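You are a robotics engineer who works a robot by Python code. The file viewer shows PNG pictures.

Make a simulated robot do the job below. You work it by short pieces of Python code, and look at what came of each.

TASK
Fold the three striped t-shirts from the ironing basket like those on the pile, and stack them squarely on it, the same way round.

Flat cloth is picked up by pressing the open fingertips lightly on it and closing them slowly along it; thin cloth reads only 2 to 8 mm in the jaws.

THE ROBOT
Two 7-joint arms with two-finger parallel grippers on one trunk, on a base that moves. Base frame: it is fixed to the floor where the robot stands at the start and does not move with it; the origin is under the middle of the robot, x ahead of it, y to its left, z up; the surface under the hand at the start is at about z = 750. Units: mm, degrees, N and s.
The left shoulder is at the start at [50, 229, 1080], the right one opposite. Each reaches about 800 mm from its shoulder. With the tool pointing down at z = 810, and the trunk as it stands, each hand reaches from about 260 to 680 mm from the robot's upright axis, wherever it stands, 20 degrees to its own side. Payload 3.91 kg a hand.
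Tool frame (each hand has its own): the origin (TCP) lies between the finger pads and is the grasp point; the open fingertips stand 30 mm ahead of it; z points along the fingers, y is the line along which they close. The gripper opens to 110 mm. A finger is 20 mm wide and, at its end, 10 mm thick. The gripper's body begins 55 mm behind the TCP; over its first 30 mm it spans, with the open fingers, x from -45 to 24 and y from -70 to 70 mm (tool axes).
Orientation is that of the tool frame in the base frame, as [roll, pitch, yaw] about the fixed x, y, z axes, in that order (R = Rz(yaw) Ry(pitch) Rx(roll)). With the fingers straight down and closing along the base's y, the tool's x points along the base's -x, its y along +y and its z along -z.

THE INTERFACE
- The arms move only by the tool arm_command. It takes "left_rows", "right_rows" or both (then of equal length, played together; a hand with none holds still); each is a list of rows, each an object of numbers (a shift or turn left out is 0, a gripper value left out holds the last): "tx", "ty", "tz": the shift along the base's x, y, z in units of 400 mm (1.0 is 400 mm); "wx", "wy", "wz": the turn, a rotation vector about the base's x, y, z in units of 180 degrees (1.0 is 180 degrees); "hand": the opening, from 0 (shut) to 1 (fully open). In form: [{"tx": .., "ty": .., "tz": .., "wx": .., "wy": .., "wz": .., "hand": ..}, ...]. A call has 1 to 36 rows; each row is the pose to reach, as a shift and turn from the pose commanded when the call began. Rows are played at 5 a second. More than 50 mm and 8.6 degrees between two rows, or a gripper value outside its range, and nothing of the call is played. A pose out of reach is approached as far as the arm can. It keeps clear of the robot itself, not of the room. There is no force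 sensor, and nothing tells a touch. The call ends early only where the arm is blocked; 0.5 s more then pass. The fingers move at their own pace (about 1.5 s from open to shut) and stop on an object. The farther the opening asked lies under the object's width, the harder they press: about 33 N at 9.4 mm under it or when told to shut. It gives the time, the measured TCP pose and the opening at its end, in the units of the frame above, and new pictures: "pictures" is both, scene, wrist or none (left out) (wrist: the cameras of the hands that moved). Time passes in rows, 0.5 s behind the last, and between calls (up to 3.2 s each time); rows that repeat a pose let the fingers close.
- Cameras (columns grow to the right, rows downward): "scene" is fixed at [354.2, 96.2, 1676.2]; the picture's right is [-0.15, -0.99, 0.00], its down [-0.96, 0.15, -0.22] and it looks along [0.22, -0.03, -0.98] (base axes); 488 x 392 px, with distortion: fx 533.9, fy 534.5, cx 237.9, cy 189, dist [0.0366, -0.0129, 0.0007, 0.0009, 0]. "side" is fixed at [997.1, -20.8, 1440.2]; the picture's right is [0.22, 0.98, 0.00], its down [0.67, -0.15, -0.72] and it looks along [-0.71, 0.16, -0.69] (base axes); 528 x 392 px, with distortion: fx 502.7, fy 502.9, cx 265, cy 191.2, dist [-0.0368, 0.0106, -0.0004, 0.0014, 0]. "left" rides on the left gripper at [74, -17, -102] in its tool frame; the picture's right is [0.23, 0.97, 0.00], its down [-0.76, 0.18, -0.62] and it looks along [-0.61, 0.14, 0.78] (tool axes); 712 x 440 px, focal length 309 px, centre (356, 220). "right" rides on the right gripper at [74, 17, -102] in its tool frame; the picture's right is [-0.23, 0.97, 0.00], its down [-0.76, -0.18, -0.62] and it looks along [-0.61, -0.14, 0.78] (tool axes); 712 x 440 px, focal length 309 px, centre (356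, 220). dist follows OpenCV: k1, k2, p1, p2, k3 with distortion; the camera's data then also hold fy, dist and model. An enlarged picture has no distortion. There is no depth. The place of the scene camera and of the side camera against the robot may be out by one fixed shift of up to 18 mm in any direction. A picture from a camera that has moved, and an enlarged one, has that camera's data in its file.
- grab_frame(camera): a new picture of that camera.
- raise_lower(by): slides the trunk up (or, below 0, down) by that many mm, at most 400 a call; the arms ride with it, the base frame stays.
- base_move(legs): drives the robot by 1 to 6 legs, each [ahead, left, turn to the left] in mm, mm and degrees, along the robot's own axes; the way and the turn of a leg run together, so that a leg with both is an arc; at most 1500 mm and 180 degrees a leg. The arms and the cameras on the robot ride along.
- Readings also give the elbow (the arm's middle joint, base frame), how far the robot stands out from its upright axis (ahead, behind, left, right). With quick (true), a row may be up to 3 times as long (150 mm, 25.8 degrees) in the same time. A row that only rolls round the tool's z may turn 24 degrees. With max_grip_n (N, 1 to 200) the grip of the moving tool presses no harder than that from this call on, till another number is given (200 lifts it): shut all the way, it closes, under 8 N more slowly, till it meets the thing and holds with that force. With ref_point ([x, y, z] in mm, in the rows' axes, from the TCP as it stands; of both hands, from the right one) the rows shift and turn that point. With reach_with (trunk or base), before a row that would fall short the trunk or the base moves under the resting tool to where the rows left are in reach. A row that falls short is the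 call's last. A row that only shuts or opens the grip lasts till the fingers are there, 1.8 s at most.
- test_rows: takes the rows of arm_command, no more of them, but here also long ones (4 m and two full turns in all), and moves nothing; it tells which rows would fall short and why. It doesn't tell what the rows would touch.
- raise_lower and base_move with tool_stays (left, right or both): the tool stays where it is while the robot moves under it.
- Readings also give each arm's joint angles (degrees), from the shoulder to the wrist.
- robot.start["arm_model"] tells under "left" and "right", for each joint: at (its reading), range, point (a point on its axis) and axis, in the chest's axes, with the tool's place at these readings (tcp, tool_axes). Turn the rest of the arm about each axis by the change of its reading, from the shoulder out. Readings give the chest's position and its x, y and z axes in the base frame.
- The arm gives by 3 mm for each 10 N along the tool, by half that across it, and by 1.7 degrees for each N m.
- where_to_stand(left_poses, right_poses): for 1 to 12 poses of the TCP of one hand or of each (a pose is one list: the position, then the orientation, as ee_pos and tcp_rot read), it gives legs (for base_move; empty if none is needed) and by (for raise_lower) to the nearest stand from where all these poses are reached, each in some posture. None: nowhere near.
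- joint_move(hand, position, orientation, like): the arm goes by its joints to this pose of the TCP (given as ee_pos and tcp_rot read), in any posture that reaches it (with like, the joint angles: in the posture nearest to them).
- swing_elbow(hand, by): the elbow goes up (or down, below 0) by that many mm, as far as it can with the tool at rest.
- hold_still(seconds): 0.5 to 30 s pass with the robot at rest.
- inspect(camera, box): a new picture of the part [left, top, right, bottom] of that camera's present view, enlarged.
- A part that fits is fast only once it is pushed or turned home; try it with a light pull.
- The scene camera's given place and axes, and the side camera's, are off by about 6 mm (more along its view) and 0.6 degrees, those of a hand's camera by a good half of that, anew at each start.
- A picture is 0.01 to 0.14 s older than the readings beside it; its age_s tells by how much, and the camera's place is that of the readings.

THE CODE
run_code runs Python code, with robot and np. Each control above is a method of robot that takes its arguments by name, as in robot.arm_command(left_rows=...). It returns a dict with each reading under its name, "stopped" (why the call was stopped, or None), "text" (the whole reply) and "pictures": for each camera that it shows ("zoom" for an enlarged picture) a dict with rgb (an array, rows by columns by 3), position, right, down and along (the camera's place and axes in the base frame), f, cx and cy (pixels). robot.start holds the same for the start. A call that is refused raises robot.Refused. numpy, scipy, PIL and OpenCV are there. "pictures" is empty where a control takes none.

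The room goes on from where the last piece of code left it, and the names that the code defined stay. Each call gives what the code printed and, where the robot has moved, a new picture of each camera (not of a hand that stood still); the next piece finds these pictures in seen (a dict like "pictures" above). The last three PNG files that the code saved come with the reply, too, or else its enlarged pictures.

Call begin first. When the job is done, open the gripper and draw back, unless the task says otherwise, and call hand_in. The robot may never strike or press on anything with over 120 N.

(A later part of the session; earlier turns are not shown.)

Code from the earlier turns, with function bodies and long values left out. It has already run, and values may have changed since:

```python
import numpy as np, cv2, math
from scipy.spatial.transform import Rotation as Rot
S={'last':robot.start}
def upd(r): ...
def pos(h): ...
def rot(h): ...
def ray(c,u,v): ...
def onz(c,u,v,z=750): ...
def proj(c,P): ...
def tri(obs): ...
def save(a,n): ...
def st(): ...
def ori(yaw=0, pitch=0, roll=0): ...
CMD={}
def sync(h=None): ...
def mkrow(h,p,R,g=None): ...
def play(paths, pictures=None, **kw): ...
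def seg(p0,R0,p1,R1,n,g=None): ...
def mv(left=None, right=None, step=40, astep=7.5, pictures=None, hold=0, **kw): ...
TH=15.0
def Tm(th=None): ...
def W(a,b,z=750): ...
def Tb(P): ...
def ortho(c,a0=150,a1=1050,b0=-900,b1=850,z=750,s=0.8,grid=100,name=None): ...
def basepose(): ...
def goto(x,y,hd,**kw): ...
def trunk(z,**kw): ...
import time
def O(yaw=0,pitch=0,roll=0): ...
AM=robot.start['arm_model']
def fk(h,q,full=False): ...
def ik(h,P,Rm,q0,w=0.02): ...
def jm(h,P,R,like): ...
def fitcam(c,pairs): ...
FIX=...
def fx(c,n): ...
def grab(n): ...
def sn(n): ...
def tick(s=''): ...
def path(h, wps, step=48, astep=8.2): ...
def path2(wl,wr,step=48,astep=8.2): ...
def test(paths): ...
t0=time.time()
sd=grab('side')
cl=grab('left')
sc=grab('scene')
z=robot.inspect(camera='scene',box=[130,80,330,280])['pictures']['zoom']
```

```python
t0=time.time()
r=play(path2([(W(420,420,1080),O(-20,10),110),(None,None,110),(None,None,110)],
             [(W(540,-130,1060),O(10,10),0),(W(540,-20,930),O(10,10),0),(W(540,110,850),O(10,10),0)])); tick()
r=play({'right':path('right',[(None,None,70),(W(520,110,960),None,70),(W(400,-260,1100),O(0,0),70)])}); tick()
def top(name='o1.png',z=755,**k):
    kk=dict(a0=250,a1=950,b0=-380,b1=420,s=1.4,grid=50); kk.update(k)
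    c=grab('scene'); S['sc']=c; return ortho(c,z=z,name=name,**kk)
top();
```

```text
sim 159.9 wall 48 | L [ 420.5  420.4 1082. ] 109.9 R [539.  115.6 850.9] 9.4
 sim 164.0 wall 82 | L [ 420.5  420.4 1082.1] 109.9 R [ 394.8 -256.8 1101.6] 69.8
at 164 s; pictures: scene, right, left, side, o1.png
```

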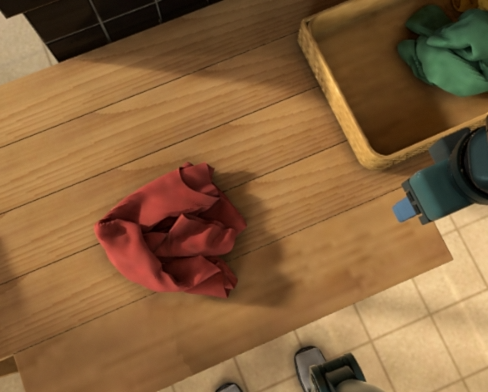

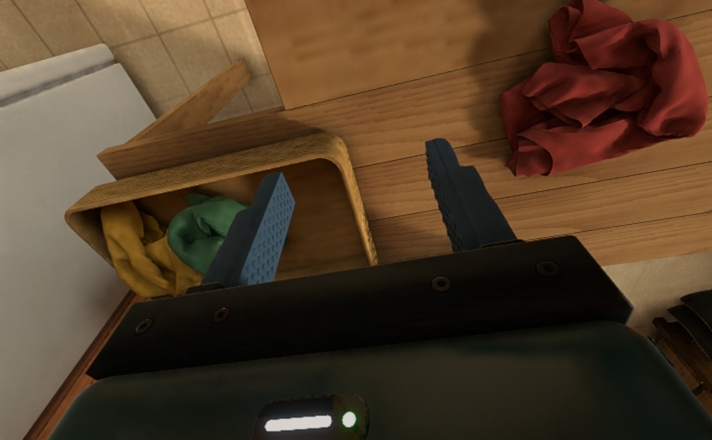

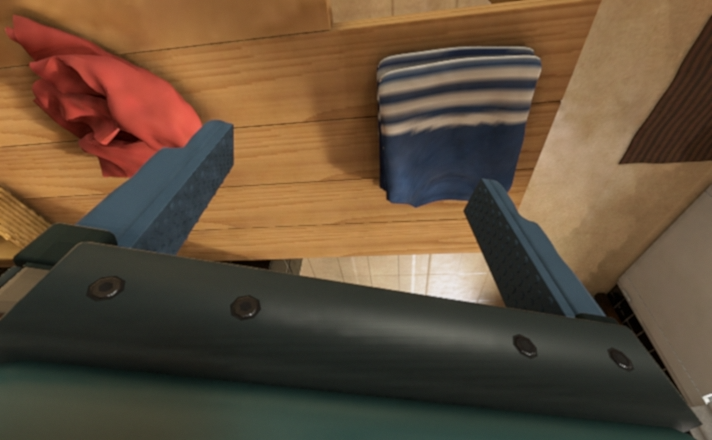

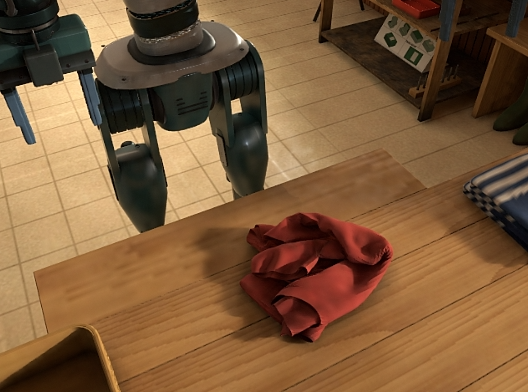

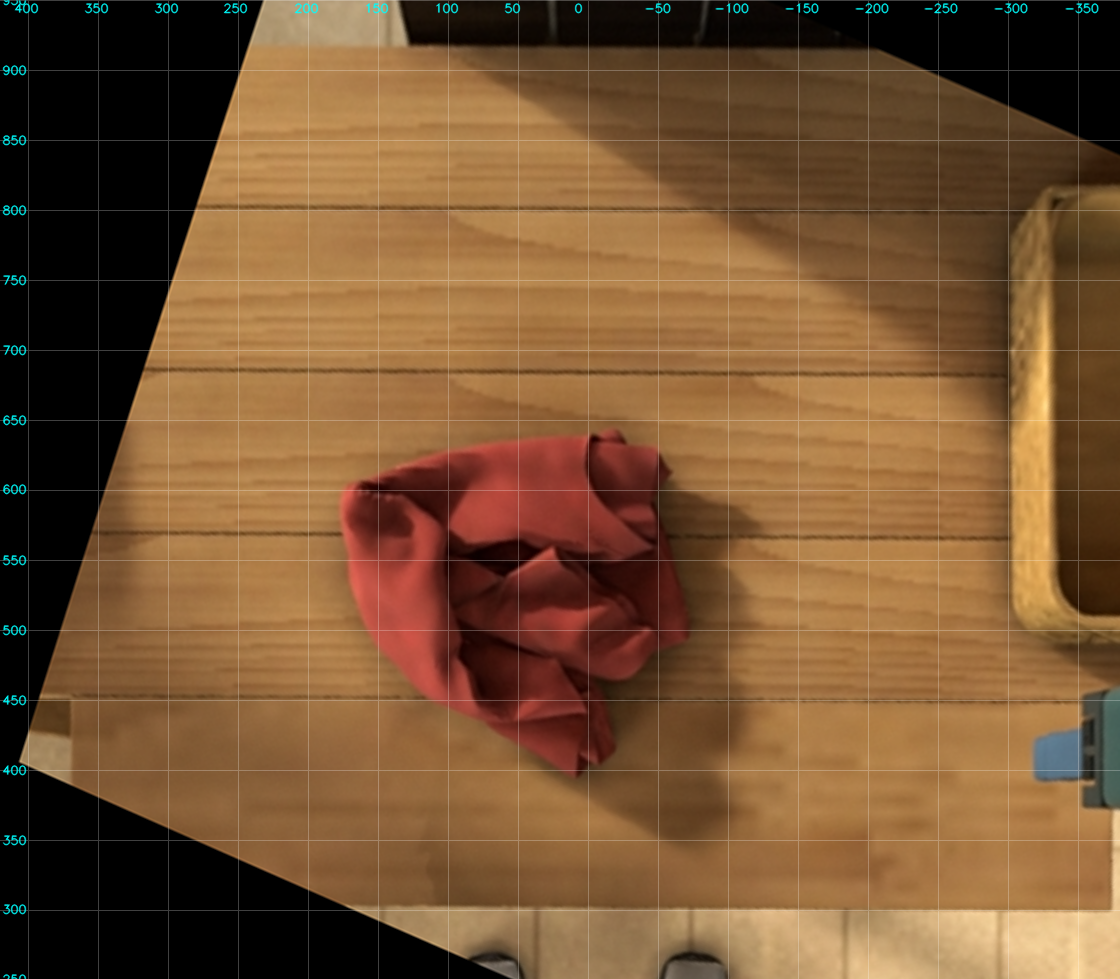

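```python
def zoomat(cam,P,rad,name=None,flip=False,gain=1.0):
    c=grab(cam); P=np.array(P,float); u,v=proj(c,P)[0]
    d=np.dot(P-c['position'],c['along']); H,Wd=c['rgb'].shape[:2]
    hh=rad*c['f']/d; hw=hh*Wd/H
    x0=np.clip(u-hw,0,max(0,Wd-2*hw)); y0=np.clip(v-hh,0,max(0,H-2*hh))
    z=robot.inspect(camera=cam,box=[int(x0),int(y0),int(min(Wd,x0+2*hw)),int(min(H,y0+2*hh))])['pictures']['zoom']
    z=dict(z)
    if cam in FIX:
        raw=robot.start['pictures'][cam]
        M=np.array([FIX[cam][k] for k in ('right','down','along')]).T@np.array([raw[k] for k in ('right','down','along')])
        for k in ('right','down','along'): z[k]=M@np.array(z[k])
        z['position']=FIX[cam]['position']
    if name: save(z['rgb'][::-1,::-1] if flip else z['rgb'],name)
    return z
def gam(im,g=0.7): return (255*(im/255.)**g).astype(np.uint8)
def big(im,k=2): return cv2.resize(np.ascontiguousarray(im),None,fx=k,fy=k,interpolation=cv2.INTER_CUBIC)
Z=[zoomat(c,W(520,50,780),150) for c in ('scene','side','right')]
for z,n in zip(Z,'abc'): save(gam(big(z['rgb'])),n+'.png')
```

```text
at 164 s; pictures: a.png, b.png, c.png
```

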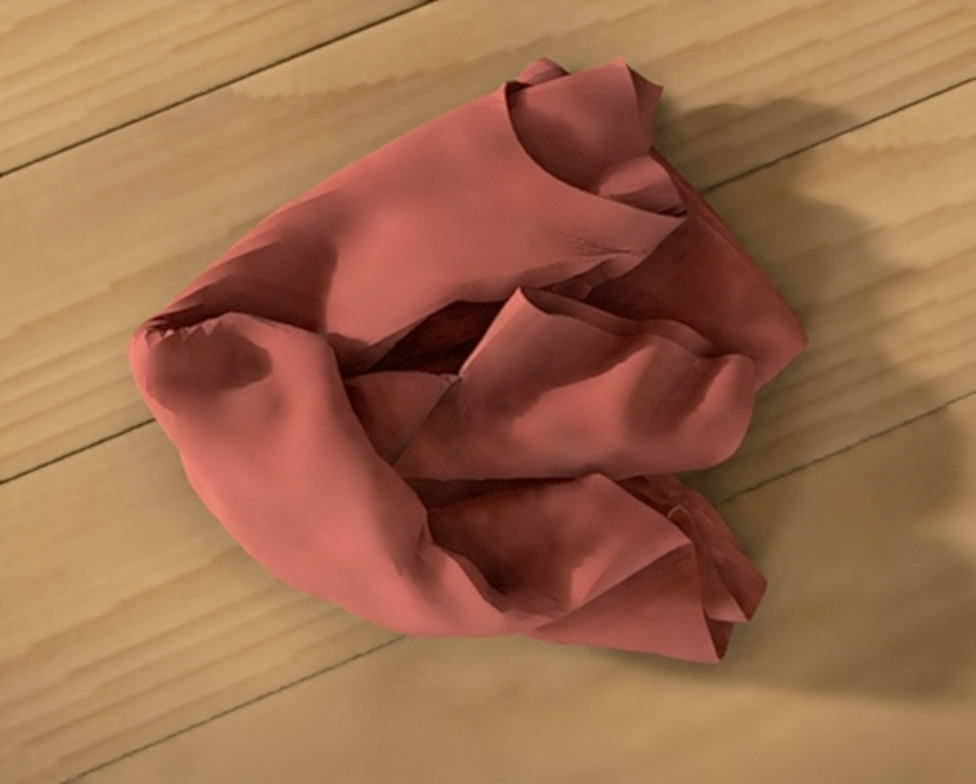

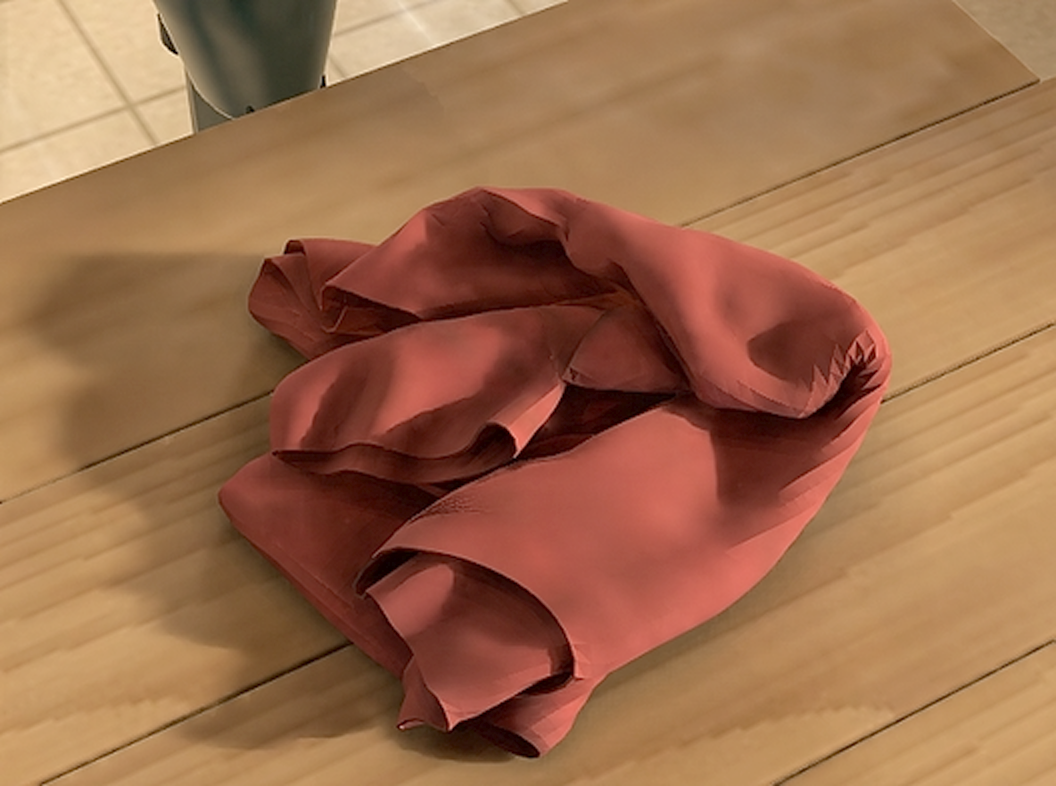

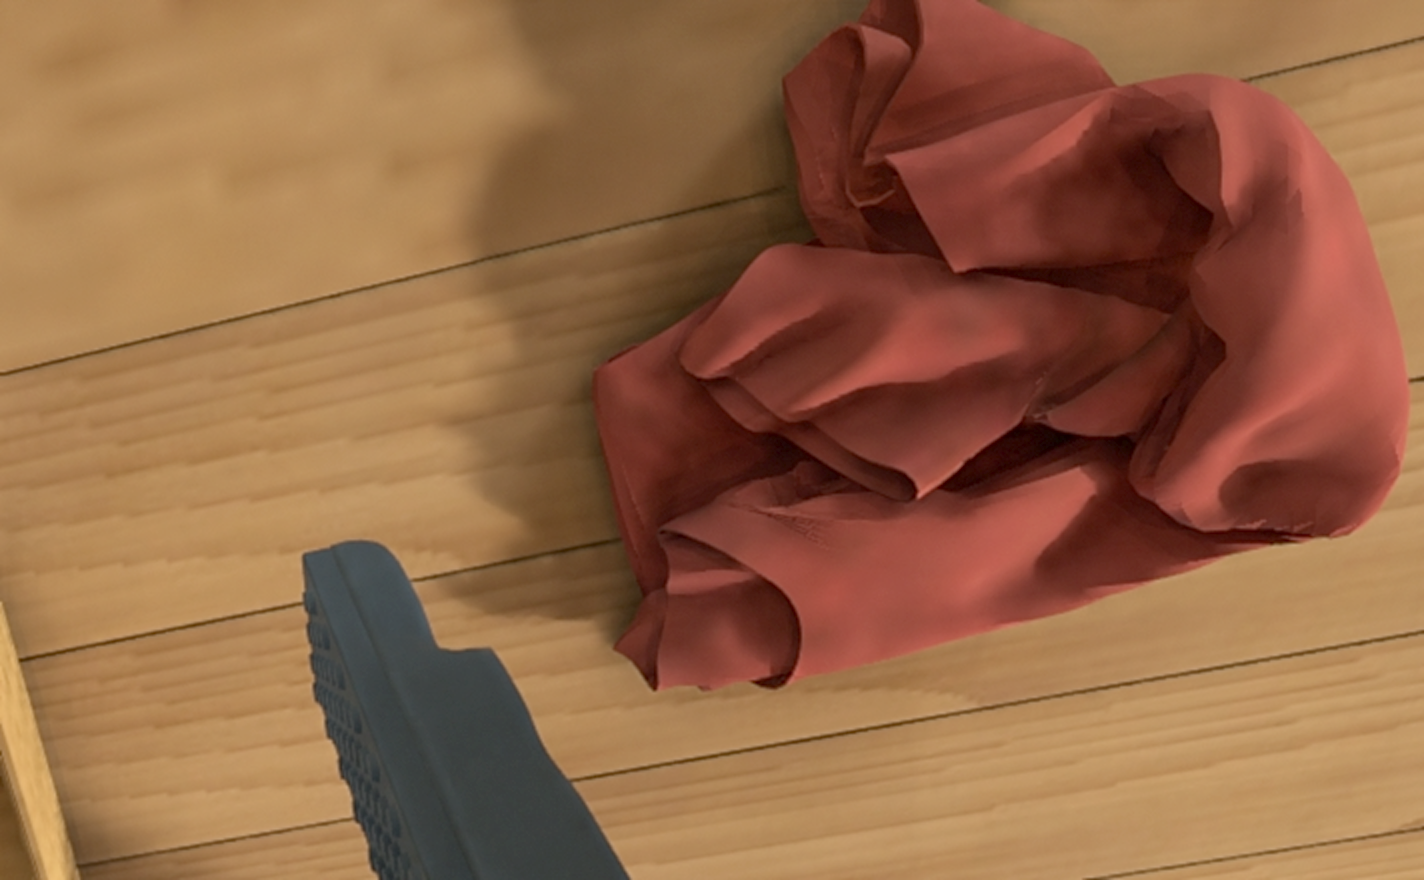

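```python
def T3(Z,*uv,k=2,name=''):
    X,e=tri([(z,p[0]/k,p[1]/k) for z,p in zip(Z,uv) if p is not None]); print(name,Tb(X),np.round(e,1)); return Tb(X)
T3(Z,(688,215),(357,585),(660,530),name='neckA')
T3(Z,(625,58),(447,728),(655,688),name='backneck')
T3(Z,(662,88),(400,728),(614,650),name='backneck2')
T3(Z,(505,85),(578,678),(790,680),name='frontneck')
T3(Z,(520,290),(515,455),(917,497),name='sleeve a')
T3(Z,(752,362),(275,452),(682,365),name='sleeve b')
T3(Z,(460,378),(565,378),(1035,415),name='armpit')
T3(Z,(692,545),(322,290),(888,157),name='hem1')
T3(Z,(603,476),None,(955,272),name='hem2')
T3(Z,(807,342),(218,495),(595,372),name='fold')
```

```text
neckA [558.  -47.4 768.4] [1.6 1.7 0.9]
backneck [625.4 -48.2 774.6] [2.4 1.4 1.8]
backneck2 [611.9 -58.7 761.2] [1.8 1.1 0.9]
frontneck [631.7   0.7 779.3] [2.9 1.8 3.6]
sleeve a [550.7  24.1 795.8] [1.6 1.5 2.2]
sleeve b [494.  -47.6 773. ] [1.6 1.1 1.3]
armpit [529.   57.9 795.9] [2.1 1.5 1. ]
hem1 [438.7   1.5 784.8] [2.5 1.3 1.7]
hem2 [473.1  20.5 799. ] [1.5 1.5]
fold [494.2 -71.8 761.2] [1.5 0.8 1.6]
at 164 s; pictures: none, as the robot has not moved
```

```python
t0=time.time()
trunk(1190)
r=play(path2([(W(494,-10,900),O(-90,0),55),(W(494,-15,795),O(-90,0),55,4)],[(W(420,-330,1020),O(0,0),110),(None,None,110)]),pictures='wrist'); tick()
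save(r['pictures']['left']['rgb'],'a.png')
r=play({'left':path('left',[(None,None,0),(W(500,0,900),None,0),(W(520,60,1280),O(-90,30),0)])}); tick(); st()
```

```text
sim 168.9 wall 13 | L [495.5 -14.6 790.7] 54.6 R [ 420.8 -330.1 1019.6] 109.9
 sim 177.6 wall 137 | L [ 524.7   61.5 1279.9] 5.2 R [ 421.  -330.  1019.4] 109.9
clock 177.6
left_ee_pos [490.9, 195.2, 1279.9]
left_tcp_rot [179.8, 30.2, 105.1]
left_opening 5.2
left_joint angles [108.8, 32.9, -69.0, 88.7, 120.2, -92.9, -22.6]
left_elbow [282.1, 462.6, 1285.5]
right_ee_pos [492.1, -209.8, 1019.4]
right_tcp_rot [179.7, -0.2, -165.0]
right_opening 109.9
right_joint angles [88.6, 81.9, -84.8, 129.2, 92.6, -93.0, 47.5]
right_elbow [337.0, -467.0, 1193.0]
robot x, y, heading [90.0, 19.2, 15.3]
chest position [87.7, 17.0, 1191.9]
trunk travel left (down, up) [-410.0, 93.0]
at 178 s; pictures: scene, right, left, side, a.png
```

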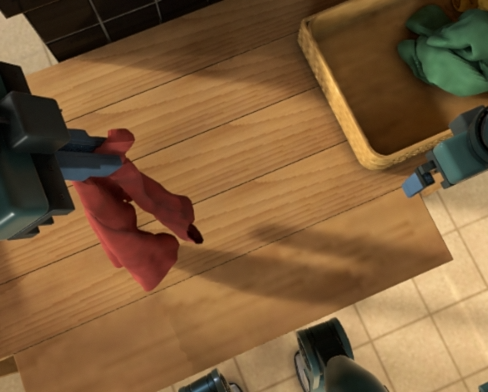

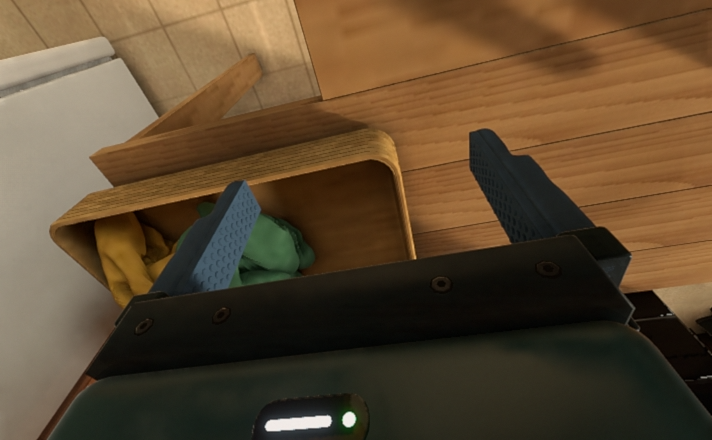

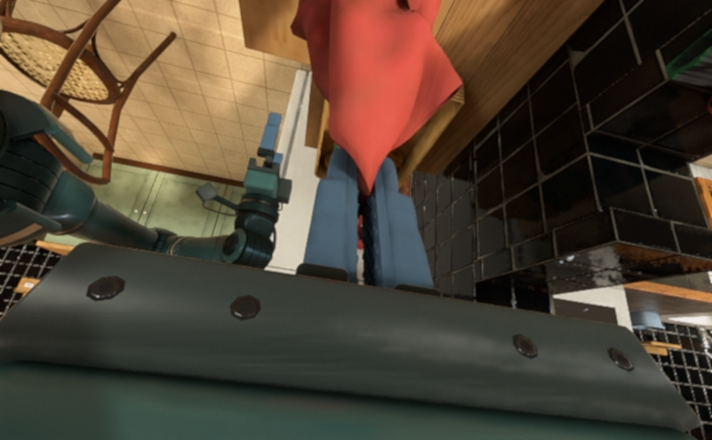

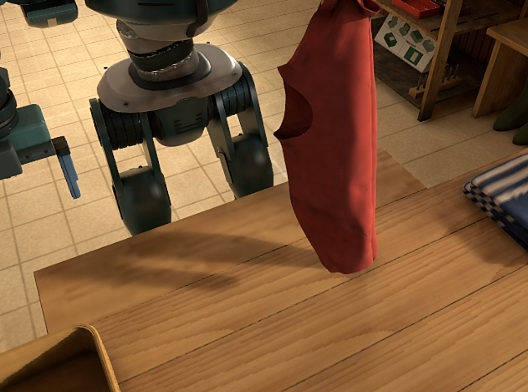

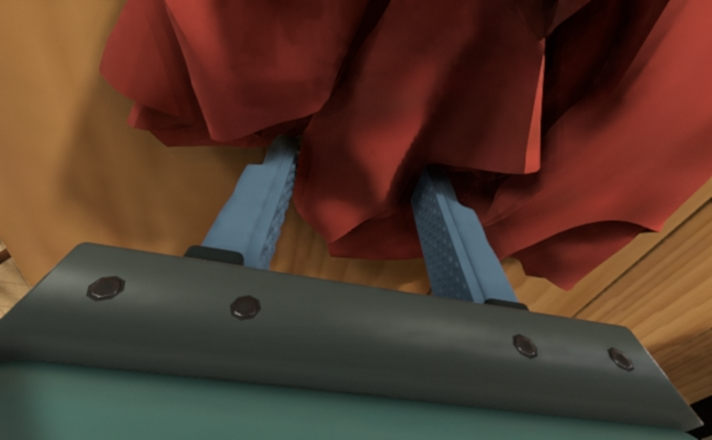

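```python
t0=time.time()
r=mv(right=(W(470,-230,1000),O(75,50),80),step=48,astep=8.4); tick(); st()
Z=[zoomat('scene',W(520,50,950),130),zoomat('side',W(520,50,1000),230),zoomat('right',W(520,50,950),200)]
save(gam(big(Z[0]['rgb'])),'a.png');save(gam(big(Z[1]['rgb'])),'b.png');save(gam(big(Z[2]['rgb'])),'c.png')
```

```text
sim 184.2 wall 81 | L [ 524.6   61.3 1279.7] 5.2 R [ 471.2 -228.4  999.9] 80.0
clock 184.2
left_ee_pos [490.9, 195.0, 1279.7]
left_tcp_rot [179.7, 30.1, 105.1]
left_opening 5.2
left_joint angles [108.8, 32.9, -69.1, 88.6, 120.2, -92.9, -22.6]
left_elbow [282.1, 462.6, 1285.5]
right_ee_pos [514.3, -98.7, 999.9]
right_tcp_rot [180.0, 49.9, -89.8]
right_opening 80.0
right_joint angles [73.8, 83.4, -86.9, 121.9, 122.0, -43.7, -56.7]
right_elbow [329.3, -472.3, 1176.4]
robot x, y, heading [90.0, 19.1, 15.3]
chest position [87.6, 16.8, 1191.9]
trunk travel left (down, up) [-410.0, 93.0]
at 184 s; pictures: scene, right, side, a.png, b.png, c.png
```

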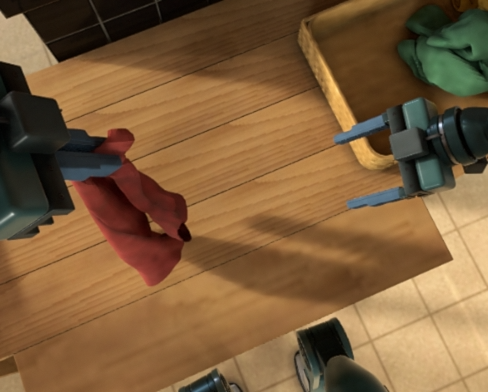

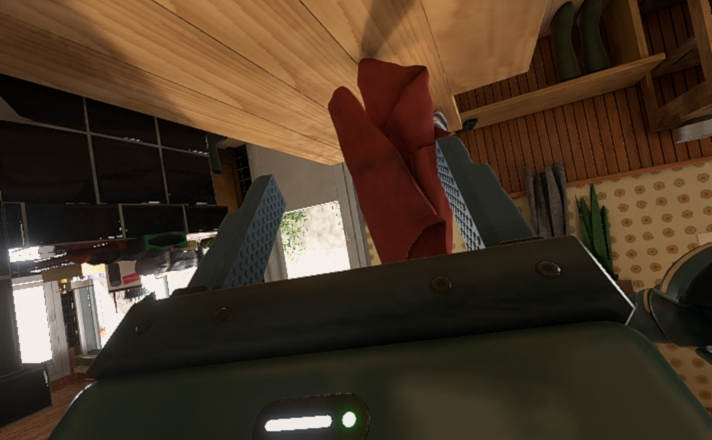

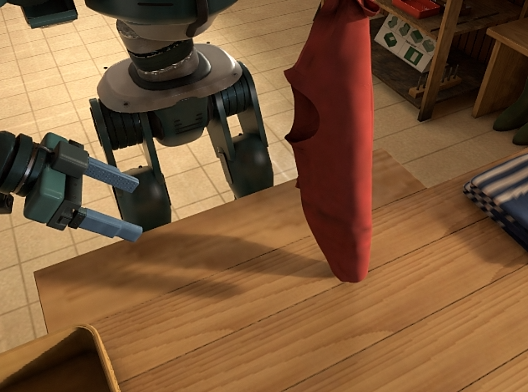

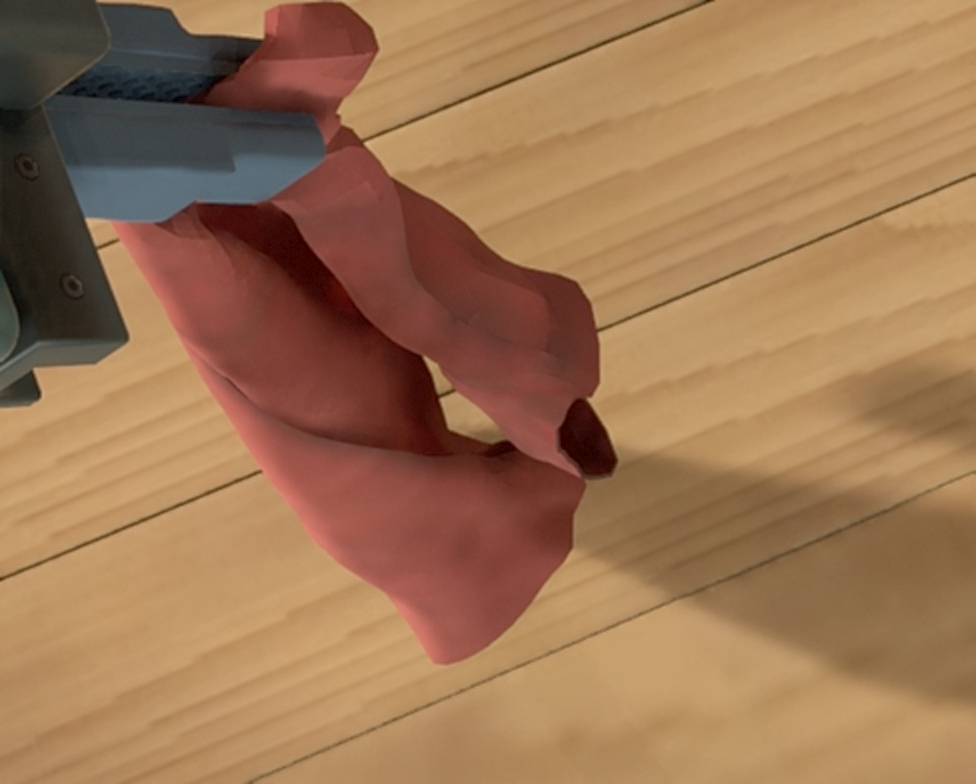

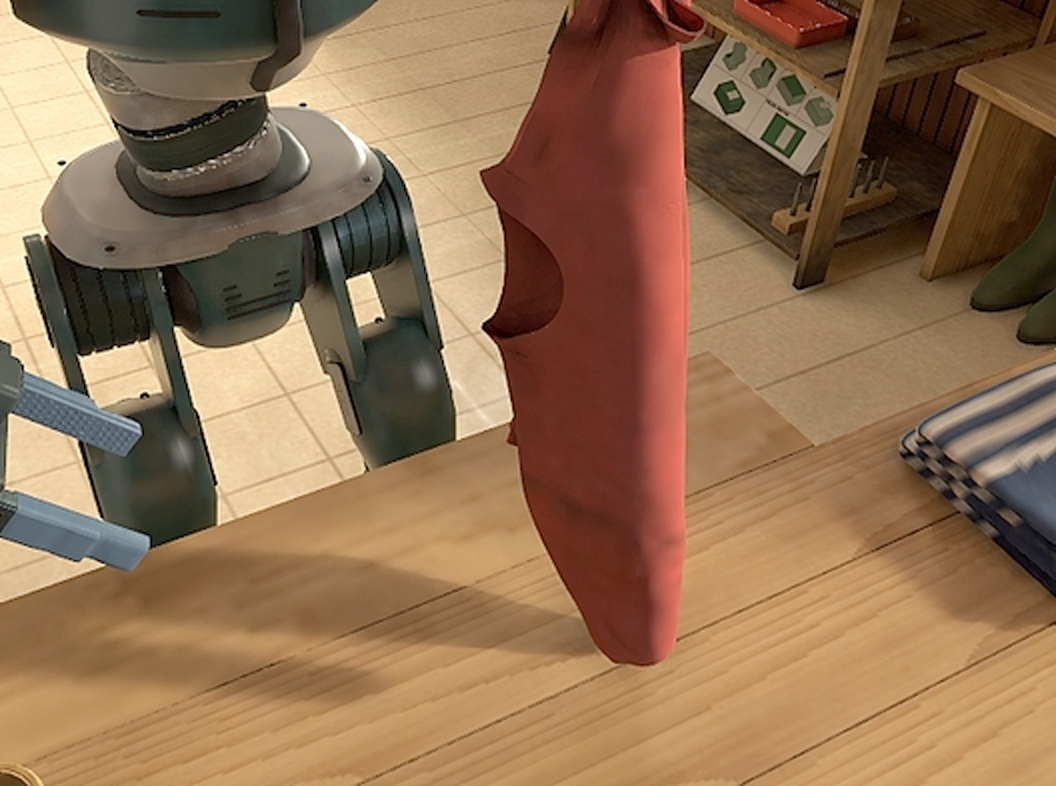

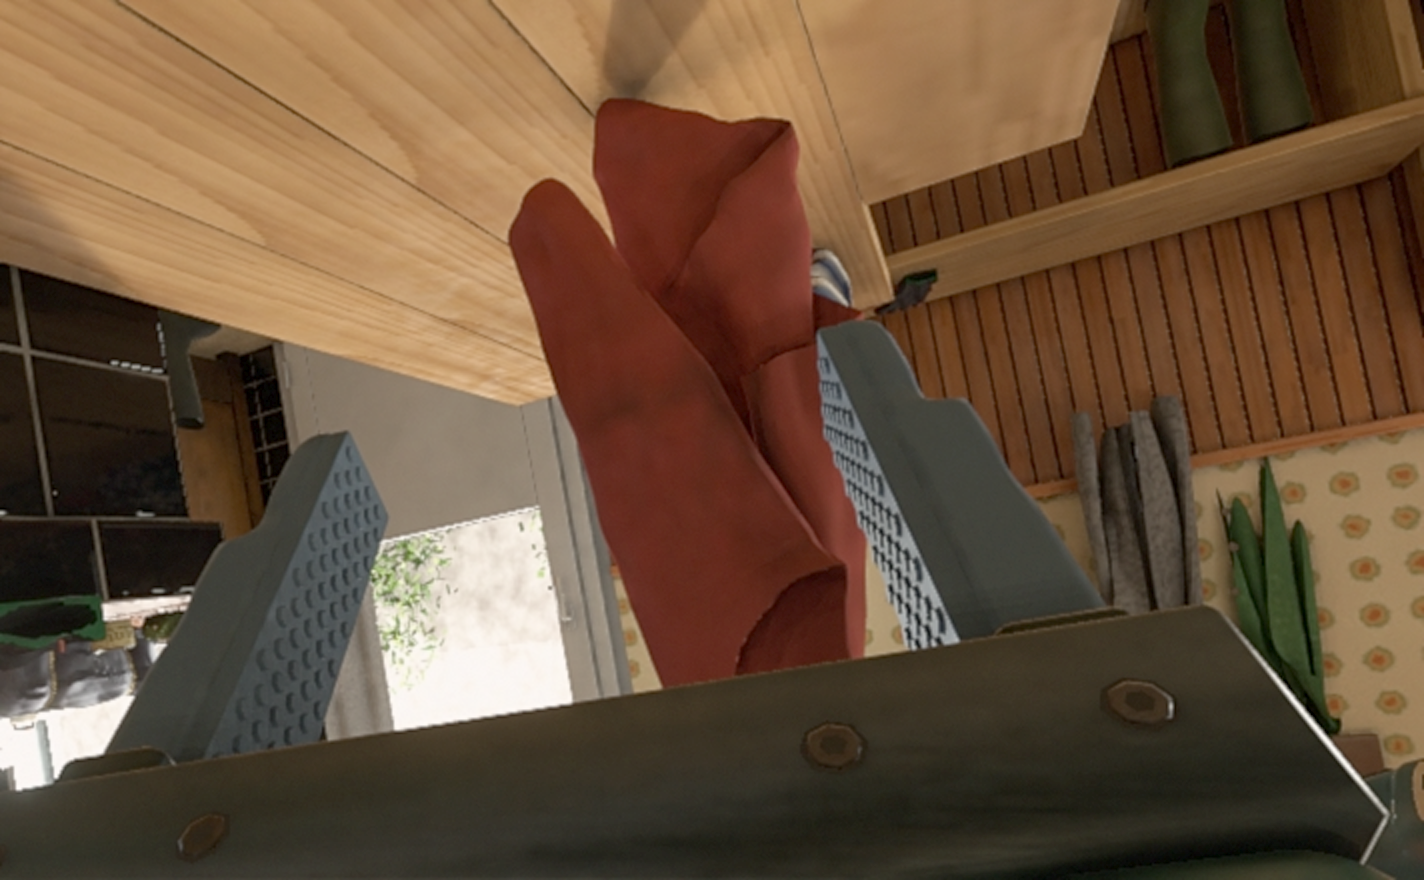

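```python
T3(Z,None,(483,327),(845,567),name='neck low')
T3(Z,(600,470),(483,327),(845,567),name='neck low')
T3(Z,None,(615,662),(555,180),name='tip')
T3(Z,None,(670,655),(510,235),name='tip2')
T3(Z,None,(525,490),(690,345),name='shoulder')
T3(Z,None,(575,600),(615,250),name='sleeve mid')
T3(Z,None,(562,290),(745,650),name='neck deep')
T3(Z,(445,662),None,(865,318),name='hem?')
T3(Z,(575,545),(510,440),(790,122),name='hem2?')
```

```text
neck low [ 469.8   21.2 1015. ] [1. 1.]
neck low [ 470.3   22.5 1015. ] [1.6 1.6 1.2]
tip [584.4  69.2 793.8] [5.2 5.2]
tip2 [615.5  87.5 812.1] [3.8 3.8]
shoulder [516.5  29.7 910.3] [0.8 0.8]
sleeve mid [555.5  50.1 844. ] [7.9 7.9]
neck deep [ 516.4   47.  1051.8] [8.4 8.4]
hem? [448.8 101.9 901.2] [0.2 0.2]
hem2? [458.2  50.4 853.8] [16.1 33.1 29.1]
at 184 s; pictures: none, as the robot has not moved
```

```python
t0=time.time()
Rg=O(55,62); d=Rg.apply([0,0,1]); Pg=W(538,42,878)
r=play({'right':path('right',[(Pg-70*d,Rg,60),(Pg+5*d,Rg,60,4)])},pictures='wrist'); tick()
Z=[zoomat('side',Pg,130)]; save(gam(big(Z[0]['rgb'])),'b.png')
```

```text
sim 186.7 wall 25 | L [ 524.9   61.6 1279.5] 5.2 R [542.4  46.1 874.6] 60.0
at 188 s; pictures: scene, right, side, b.png
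```

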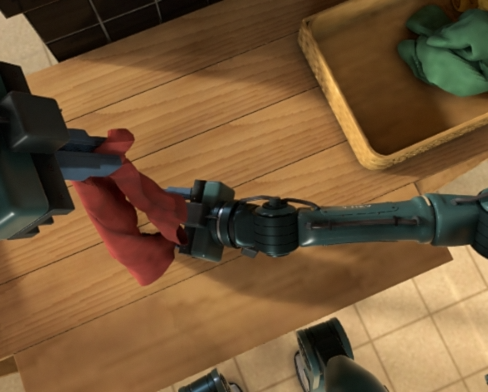

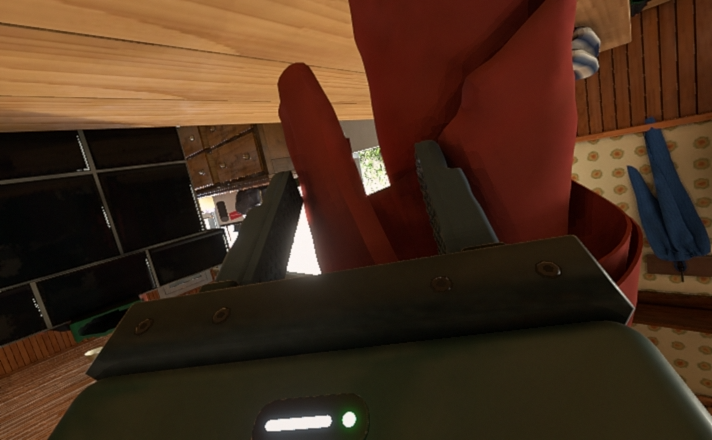

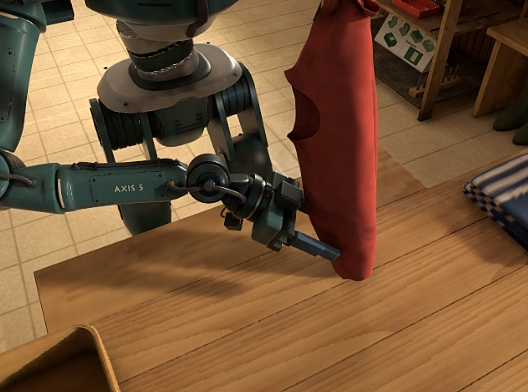

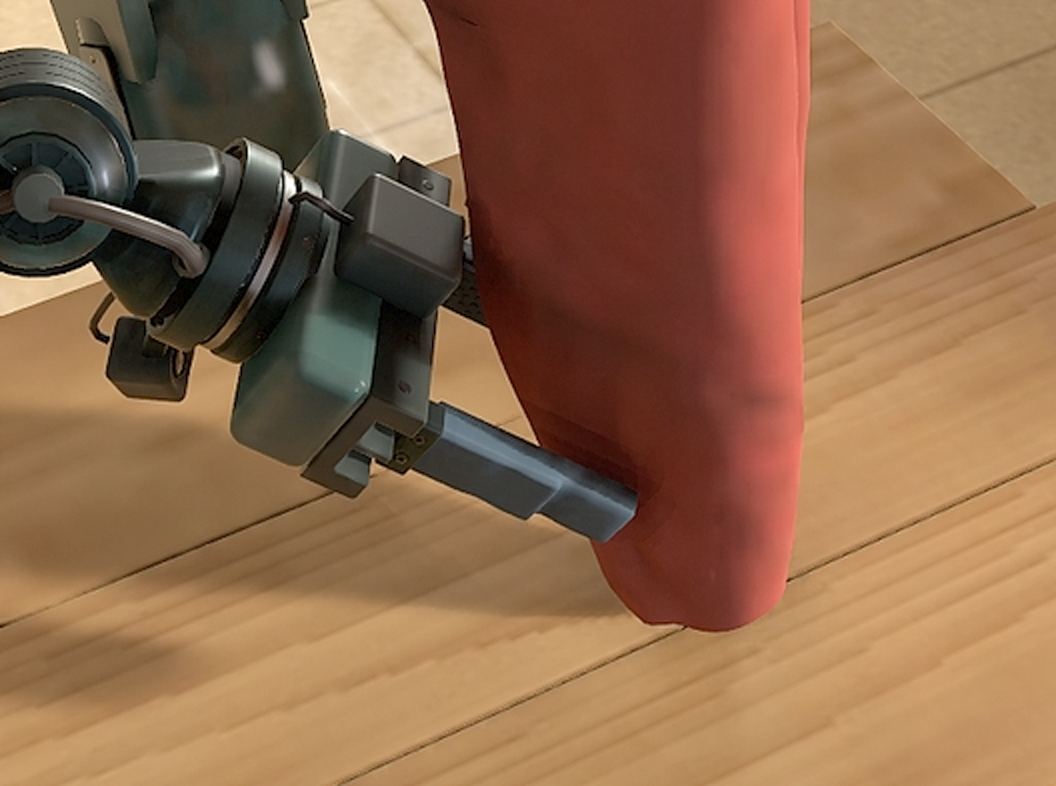

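```python
t0=time.time()
r=play({'right':path('right',[(None,None,0)])}); tick()
r=play(path2([(W(520,150,1280),O(-90,30),0),(W(480,190,1270),O(-90,25),0)],[(W(510,-110,1030),O(75,45),0),(W(480,-185,1270),O(90,25),0)])); tick(); st()
```

```text
sim 193.4 wall 54 | L [ 524.7   61.4 1279.7] 5.2 R [542.2  44.  874.3] 2.9
 sim 196.1 wall 90 | L [ 480.1  190.1 1268.4] 5.2 R [ 479.7 -183.8 1271.9] 2.9
clock 196.1
left_ee_pos [414.5, 307.9, 1268.4]
left_tcp_rot [179.8, 25.2, 105.1]
left_opening 5.2
left_joint angles [108.3, 52.6, -66.0, 99.2, 124.7, -103.4, -28.5]
left_elbow [199.6, 528.5, 1260.5]
right_ee_pos [510.9, -53.4, 1271.9]
right_tcp_rot [-179.7, 24.8, -74.9]
right_opening 2.9
right_joint angles [113.5, 51.6, -72.3, 99.8, 126.7, -100.1, -27.8]
right_elbow [438.4, -365.1, 1278.7]
robot x, y, heading [89.9, 19.1, 15.3]
chest position [86.6, 16.5, 1190.7]
trunk travel left (down, up) [-413.0, 90.0]
at 196 s; pictures: scene, right, left, side
```

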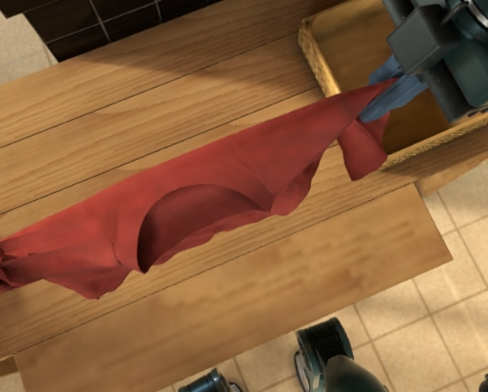

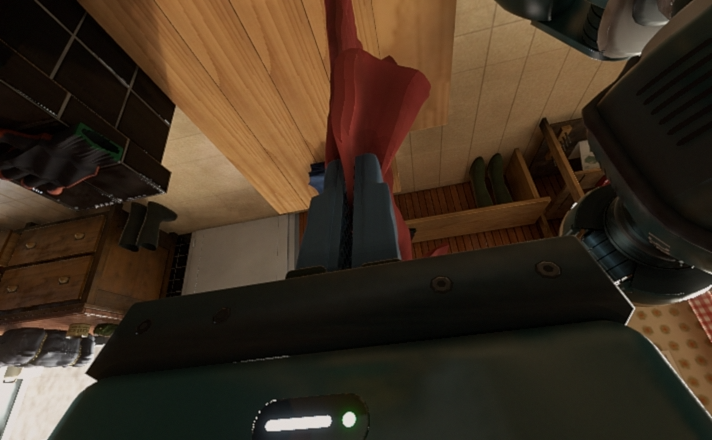

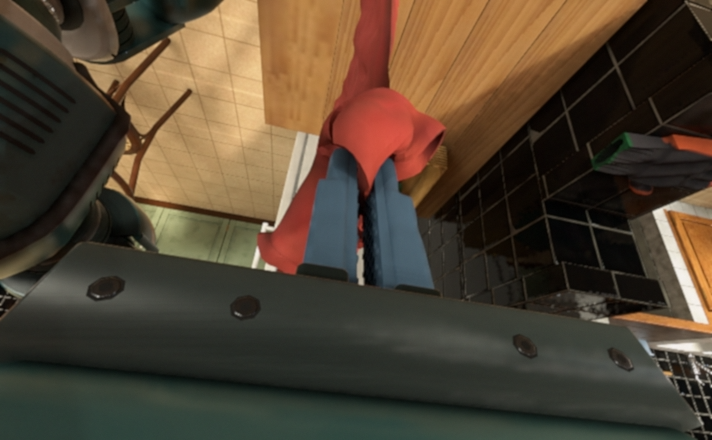

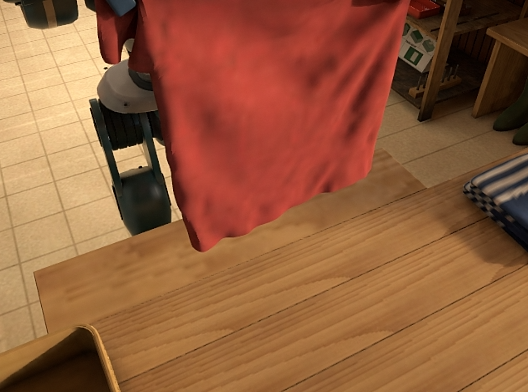

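```python
def ona(c,u,v,a):
    p,d=ray(c,u,v); p=Tb(p); d=Tb(d); return p+d*(a-p[0])/d[0]
sd=grab('side')
for u,v in [(200,250),(370,172),(135,5),(410,0)]: print('hem',ona(sd,u,v,480))
for u,v in [(95,130),(237,100),(100,100),(232,80),(130,75)]: print('hip',ona(sd,u,v,92))
def chestT(a,b,hd,z):
    R=Rot.from_euler('z',hd+TH,degrees=True); return W(a,b,z),R
def reach(h,P,R,base,q0=None,verbose=False):
    c,Rc=chestT(*base); Pl=Rc.inv().apply(np.array(P)-c); Rl=(Rc.inv()*R).as_matrix()
    q0=np.array([85,45,-90,95,90,-75,30] if q0 is None else q0,float)
    q,e=ik(h,Pl,Rl,q0); p,Rt,pts=fk(h,q,True)
    sp=[pts[3]+(pts[5]-pts[3])*t for t in np.linspace(0,1,6)]+[pts[5]+(p-pts[5])*t for t in (0.5,1)]
    cl=min(np.hypot(x[0],x[1]) for x in sp)
    ext=np.linalg.norm(pts[5]-pts[1])
    return q,e,cl,ext
def show(h,P,R,base,q0=None):
    q,e,cl,ext=reach(h,P,R,base,q0); print(h[0],Tb(P).round(),'err',round(e),'clear',round(cl),'ext',round(ext),q.round()); return q
print(np.linalg.norm(np.diff(np.array(AM['left']['point'])[[1,3,5]],axis=0),axis=1))
for base in [(50,20,-35,1190),(40,0,-40,1150)]:
    print(base)
    for b,z,pl,pr,ro in [(270,1250,10,25,0),(30,1010,0,15,10),(-210,795,-10,5,20)]:
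        show('left',W(715,b,z),O(-180,pl,-ro),base); show('right',W(335,b,z),O(0,pr,ro),base)
```

```text
hem [ 480.  -126.5  861.2]
hem [480.  183.5 891.1]
hem [ 480. -159. 1245.]
hem [ 480.   195.6 1182. ]
hip [  92.  -190.9  853.3]
hip [ 92.  119.6 828.1]
hip [  92.  -167.1  915.8]
hip [ 92.  109.8 881.4]
hip [  92.  -101.4  951.6]
[310.6 300.7]
(50, 20, -35, 1190)
l [ 715.  270. 1250.] err 9 clear 503 ext 582 [ 146.   54. -147.   43.  117. -115. -167.]
r [ 335.  270. 1250.] err 103 clear 82 ext 494 [170. -23. -82.  80. 142. -60.  72.]
l [ 715.   30. 1010.] err 0 clear 523 ext 525 [  94.   49.  -96.   69.   88.  -96. -125.]
r [ 335.   30. 1010.] err 0 clear 238 ext 380 [ 88. -12. -89. 111.  74. -82.  87.]
l [ 715. -210.  795.] err 62 clear 385 ext 611 [  71.   -5. -101.    8.   76.  -74. -124.]
r [ 335. -210.  795.] err 0 clear 366 ext 428 [ 64.  29. -98.  99.  77. -58.  34.]
(40, 0, -40, 1150)
l [ 715.  270. 1250.] err 24 clear 489 ext 585 [ -19.  128.    9.   41.  125. -115. -172.]
r [ 335.  270. 1250.] err 125 clear 73 ext 508 [170. -23. -77.  75. 141. -62.  68.]
l [ 715.   30. 1010.] err 0 clear 534 ext 513 [  99.   59.  -94.   73.   87. -102. -127.]
r [ 335.   30. 1010.] err 0 clear 243 ext 412 [ 96. -19. -85. 103.  82. -80.  82.]
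l [ 715. -210.  795.] err 29 clear 410 ext 611 [  75.    1. -103.    8.   80.  -79. -127.]
r [ 335. -210.  795.] err 0 clear 362 ext 432 [ 68.  20. -97.  98.  81. -63.  35.]
at 198 s; pictures: none, as the robot has not moved
```

```python
for base,rows in [((55,190,-35,1190),[(230,1160,-5,15,0),(130,1050,-5,15,5),(30,950,-5,10,10)]),((55,-50,-35,1150),[(30,950,-5,10,10),(-100,830,-10,5,15),(-200,795,-10,5,20)])]:
    print(base)
    for b,z,pl,pr,ro in rows:
        show('left',W(715,b,z),O(-180,pl,-ro),base); show('right',W(340,b,z),O(0,pr,ro),base)
print(Tb(O(-180,0,-20).apply([0,0,1])*100),Tb(O(0,0,20).apply([0,0,1])*100))
```

```text
(55, 190, -35, 1190)
l [ 715.  230. 1160.] err 0 clear 528 ext 511 [ 107.   56.  -87.   74.   90. -107. -127.]
r [ 340.  230. 1160.] err 0 clear 226 ext 442 [120. -20. -77.  95. 103. -88.  83.]
l [ 715.  130. 1050.] err 0 clear 512 ext 529 [  98.   42.  -94.   68.   88.  -95. -119.]
r [ 340.  130. 1050.] err 0 clear 248 ext 358 [ 97.  -1. -86. 116.  84. -83.  82.]
l [715.  30. 950.] err 0 clear 461 ext 591 [  87.   16.  -99.   37.   86.  -88. -123.]
r [340.  30. 950.] err 0 clear 318 ext 348 [ 81.  19. -93. 118.  75. -76.  64.]
(55, -50, -35, 1150)
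l [715.  30. 950.] err 0 clear 537 ext 485 [  94.   62.  -99.   83.   83.  -91. -124.]
r [340.  30. 950.] err 8 clear 245 ext 426 [ 83. -23. -90.  99.  75. -82.  86.]
l [ 715. -100.  830.] err 0 clear 501 ext 542 [  84.   35. -108.   63.   80.  -78. -112.]
r [ 340. -100.  830.] err 0 clear 287 ext 402 [ 68.   2. -98. 105.  67. -72.  69.]
l [ 715. -200.  795.] err 5 clear 404 ext 611 [  74.   -0. -104.    8.   80.  -80. -130.]
r [ 340. -200.  795.] err 0 clear 322 ext 401 [ 66.  20. -97. 106.  72. -63.  50.]
[ -0.   34.2 -94. ] [ -0.   34.2 -94. ]
at 198 s; pictures: none, as the robot has not moved
```

```python
t0=time.time()
def gt(a,b,hd=0,**kw):
    p=W(a,b); return goto(p[0],p[1],hd+TH,**kw)
def rigid(dth,c1,n=None,extra=None):
    # turn both hands by dth about their midpoint, midpoint to c1 (base frame)
    c0=(CMD['left'][0]+CMD['right'][0])/2; c1=np.array(c1,float)
    rad=np.linalg.norm(CMD['left'][0]-c0)
    n=n or max(1,math.ceil(abs(dth)/7.5),math.ceil((np.linalg.norm(c1-c0)+abs(np.radians(dth))*rad)/45))
    out={'left':[],'right':[]}
    for t in np.arange(1,n+1)/n:
        Rz=Rot.from_euler('z',dth*t,degrees=True)
        for h in out:
            R=Rz*CMD[h][1]
            if extra: R=R*Rot.from_rotvec(np.radians(np.array(extra[h],float))*t)
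            out[h].append((c0+(c1-c0)*t+Rz.apply(CMD[h][0]-c0),R,None))
    return out
def lineang():
    d=Tb(CMD['left'][0]-CMD['right'][0]); return np.degrees(np.arctan2(d[1],d[0]))-90
gt(50,220,-35); tick(); print(lineang())
pp=rigid(-90-lineang(),W(525,265,1200),extra={'left':[0,-30,0],'right':[0,-10,0]})
for h in pp: print(Tb(pp[h][-1][0]),Tb(pp[h][-1][1].apply([0,0,100])))
test(pp)
```

```text
base [-11.3 221.  -20.6] table [ 46.3 216.4]
 sim 201.0 wall 52 | L [ 480.4  143.8 1269.2] 5.2 R [ 260.  -158.3 1271.5] 2.9
-36.11562308258762
[ 712.   265.  1198.9] [-82.   -0.9 -57.2]
[ 338.   265.  1201.2] [ 57.1   0.6 -82.1]
left hand would fall short: row 8, 9, 10, 11, 12 (row 8: joint 5, 6 at its end (1 is at the shoulder); short by 19.0 mm and 5.0 degrees; no clear posture reaches the last pose from here; it does with the base 141.0 mm ahead and 141.0 to the left; with reach_with the robot looks for a place from which the rows are in reach)
right hand would fall short: row 9, 10, 11, 12 (row 9: the arm would meet the robot's body; short by 6.0 mm and 1.0 degrees; no clear posture reaches the last pose from here; it does with the base -71.0 mm ahead and 71.0 to the left; with reach_with the robot looks for a place from which the rows are in reach)
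at 202 s; pictures: scene, right, left, side
```

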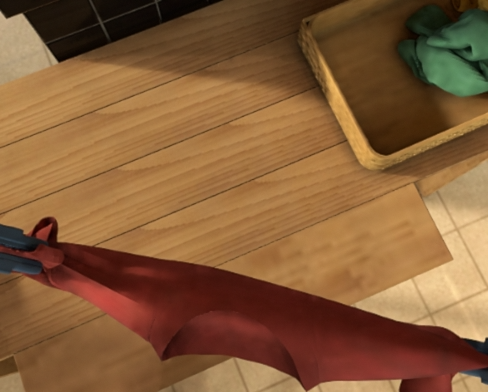

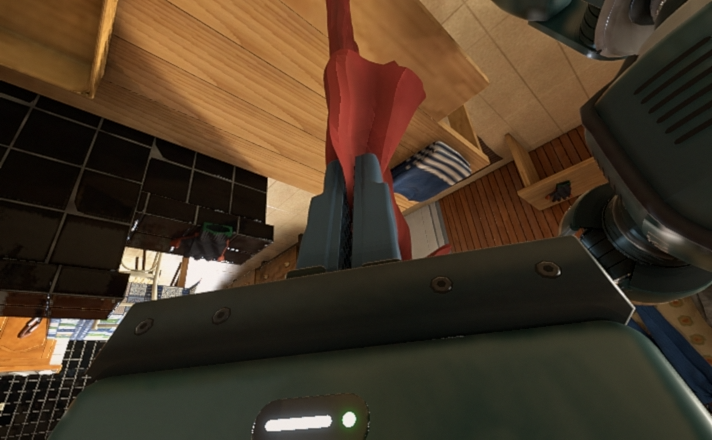

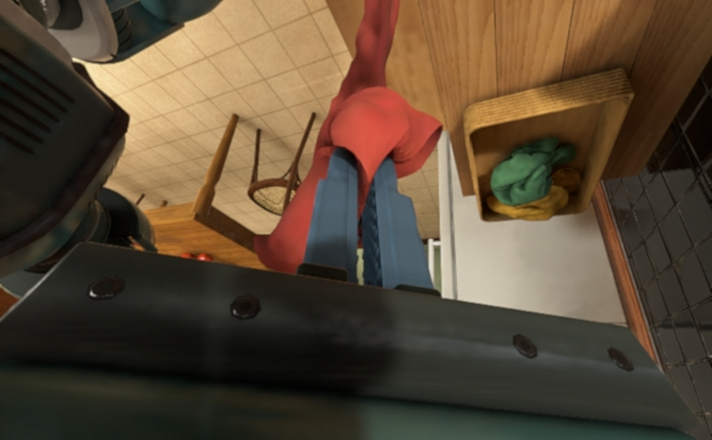

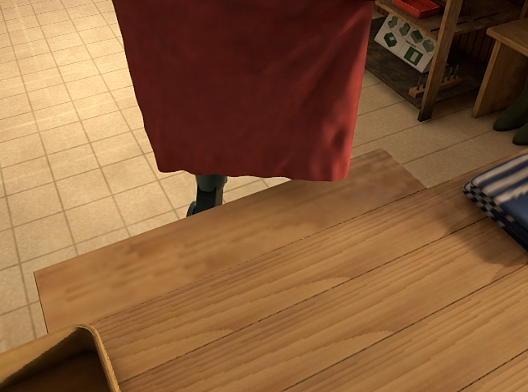

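```python
pp=rigid(-90-lineang(),W(525,260,1180),extra={'left':[0,30,0],'right':[0,20,0]})
for h in pp: print(Tb(pp[h][-1][0]),Tb(pp[h][-1][1].apply([0,0,100])))
test(pp)
```

```text
[ 712.   260.  1178.9] [  8.5  -0.4 -99.6]
[ 338.   260.  1181.2] [  8.4   0.4 -99.6]
right hand would fall short: row 11, 12 (row 11: the arm would meet the robot's body; short by 18.0 mm and 2.0 degrees; no clear posture reaches the last pose from here; it does with the base -71.0 mm ahead and 71.0 to the left; it does with the tool turned by [7.0, 13.0, 1.0] degrees about the base axes; with reach_with the robot looks for a place from which the rows are in reach)
at 203 s; pictures: scene, side
```

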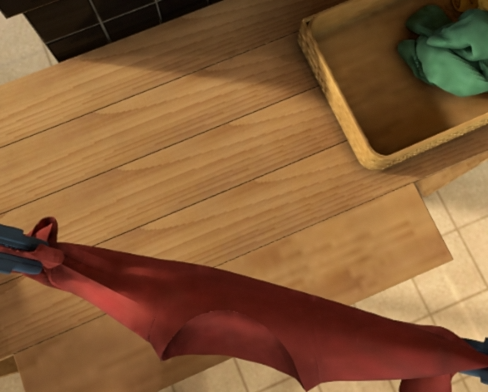

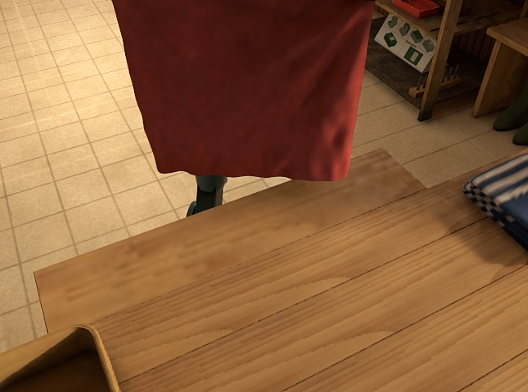

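```python
t0=time.time()
pp=rigid(-90-lineang(),W(535,245,1180),extra={'left':[10,28,0],'right':[-20,22,0]})
for h in pp: print(Tb(pp[h][-1][0]),Tb(pp[h][-1][1].apply([0,0,100])))
for h,sg in (('left',1),('right',-1)):
    pp[h]+=[pp[h][-1]]*2
    p,R,_=pp[h][-1]
    p1=W(535+sg*187,235,1135); p2=W(535+sg*187,60,975)
    pp[h]+=seg(p,R,p1,R,2)+seg(p1,R,p2,R,7)
a={h+'_rows':[mkrow(h,*w) for w in pl] for h,pl in pp.items()}
tx=robot.test_rows(**a)['text']; print(tx)
if 'short' not in tx:
    r=play(pp); tick(); st()
```

```text
[ 722.   245.  1178.9] [  5.3  16.3 -98.5]
[ 348.   245.  1181.2] [  2.9  33.7 -94.1]
every row is in reach
 sim 207.7 wall 90 | L [719.1  58.5 973.8] 5.1 R [347.5  60.  976.4] 2.8
clock 207.7
left_ee_pos [679.5, 242.6, 973.8]
left_tcp_rot [-170.4, -2.9, 13.1]
left_opening 5.1
left_joint angles [92.5, 15.3, -110.7, 32.2, 99.8, -87.1, -130.1]
left_elbow [424.0, 370.6, 1196.1]
right_ee_pos [320.1, 147.9, 976.4]
right_tcp_rot [160.3, 3.1, -160.9]
right_opening 2.8
right_joint angles [105.8, 13.7, -112.8, 108.5, 112.6, -51.1, 42.7]
right_elbow [214.3, -168.7, 1265.9]
robot x, y, heading [-11.4, 221.2, -20.6]
chest position [-9.5, 220.2, 1191.8]
trunk travel left (down, up) [-411.0, 92.0]
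at 208 s; pictures: scene, right, left, side
```

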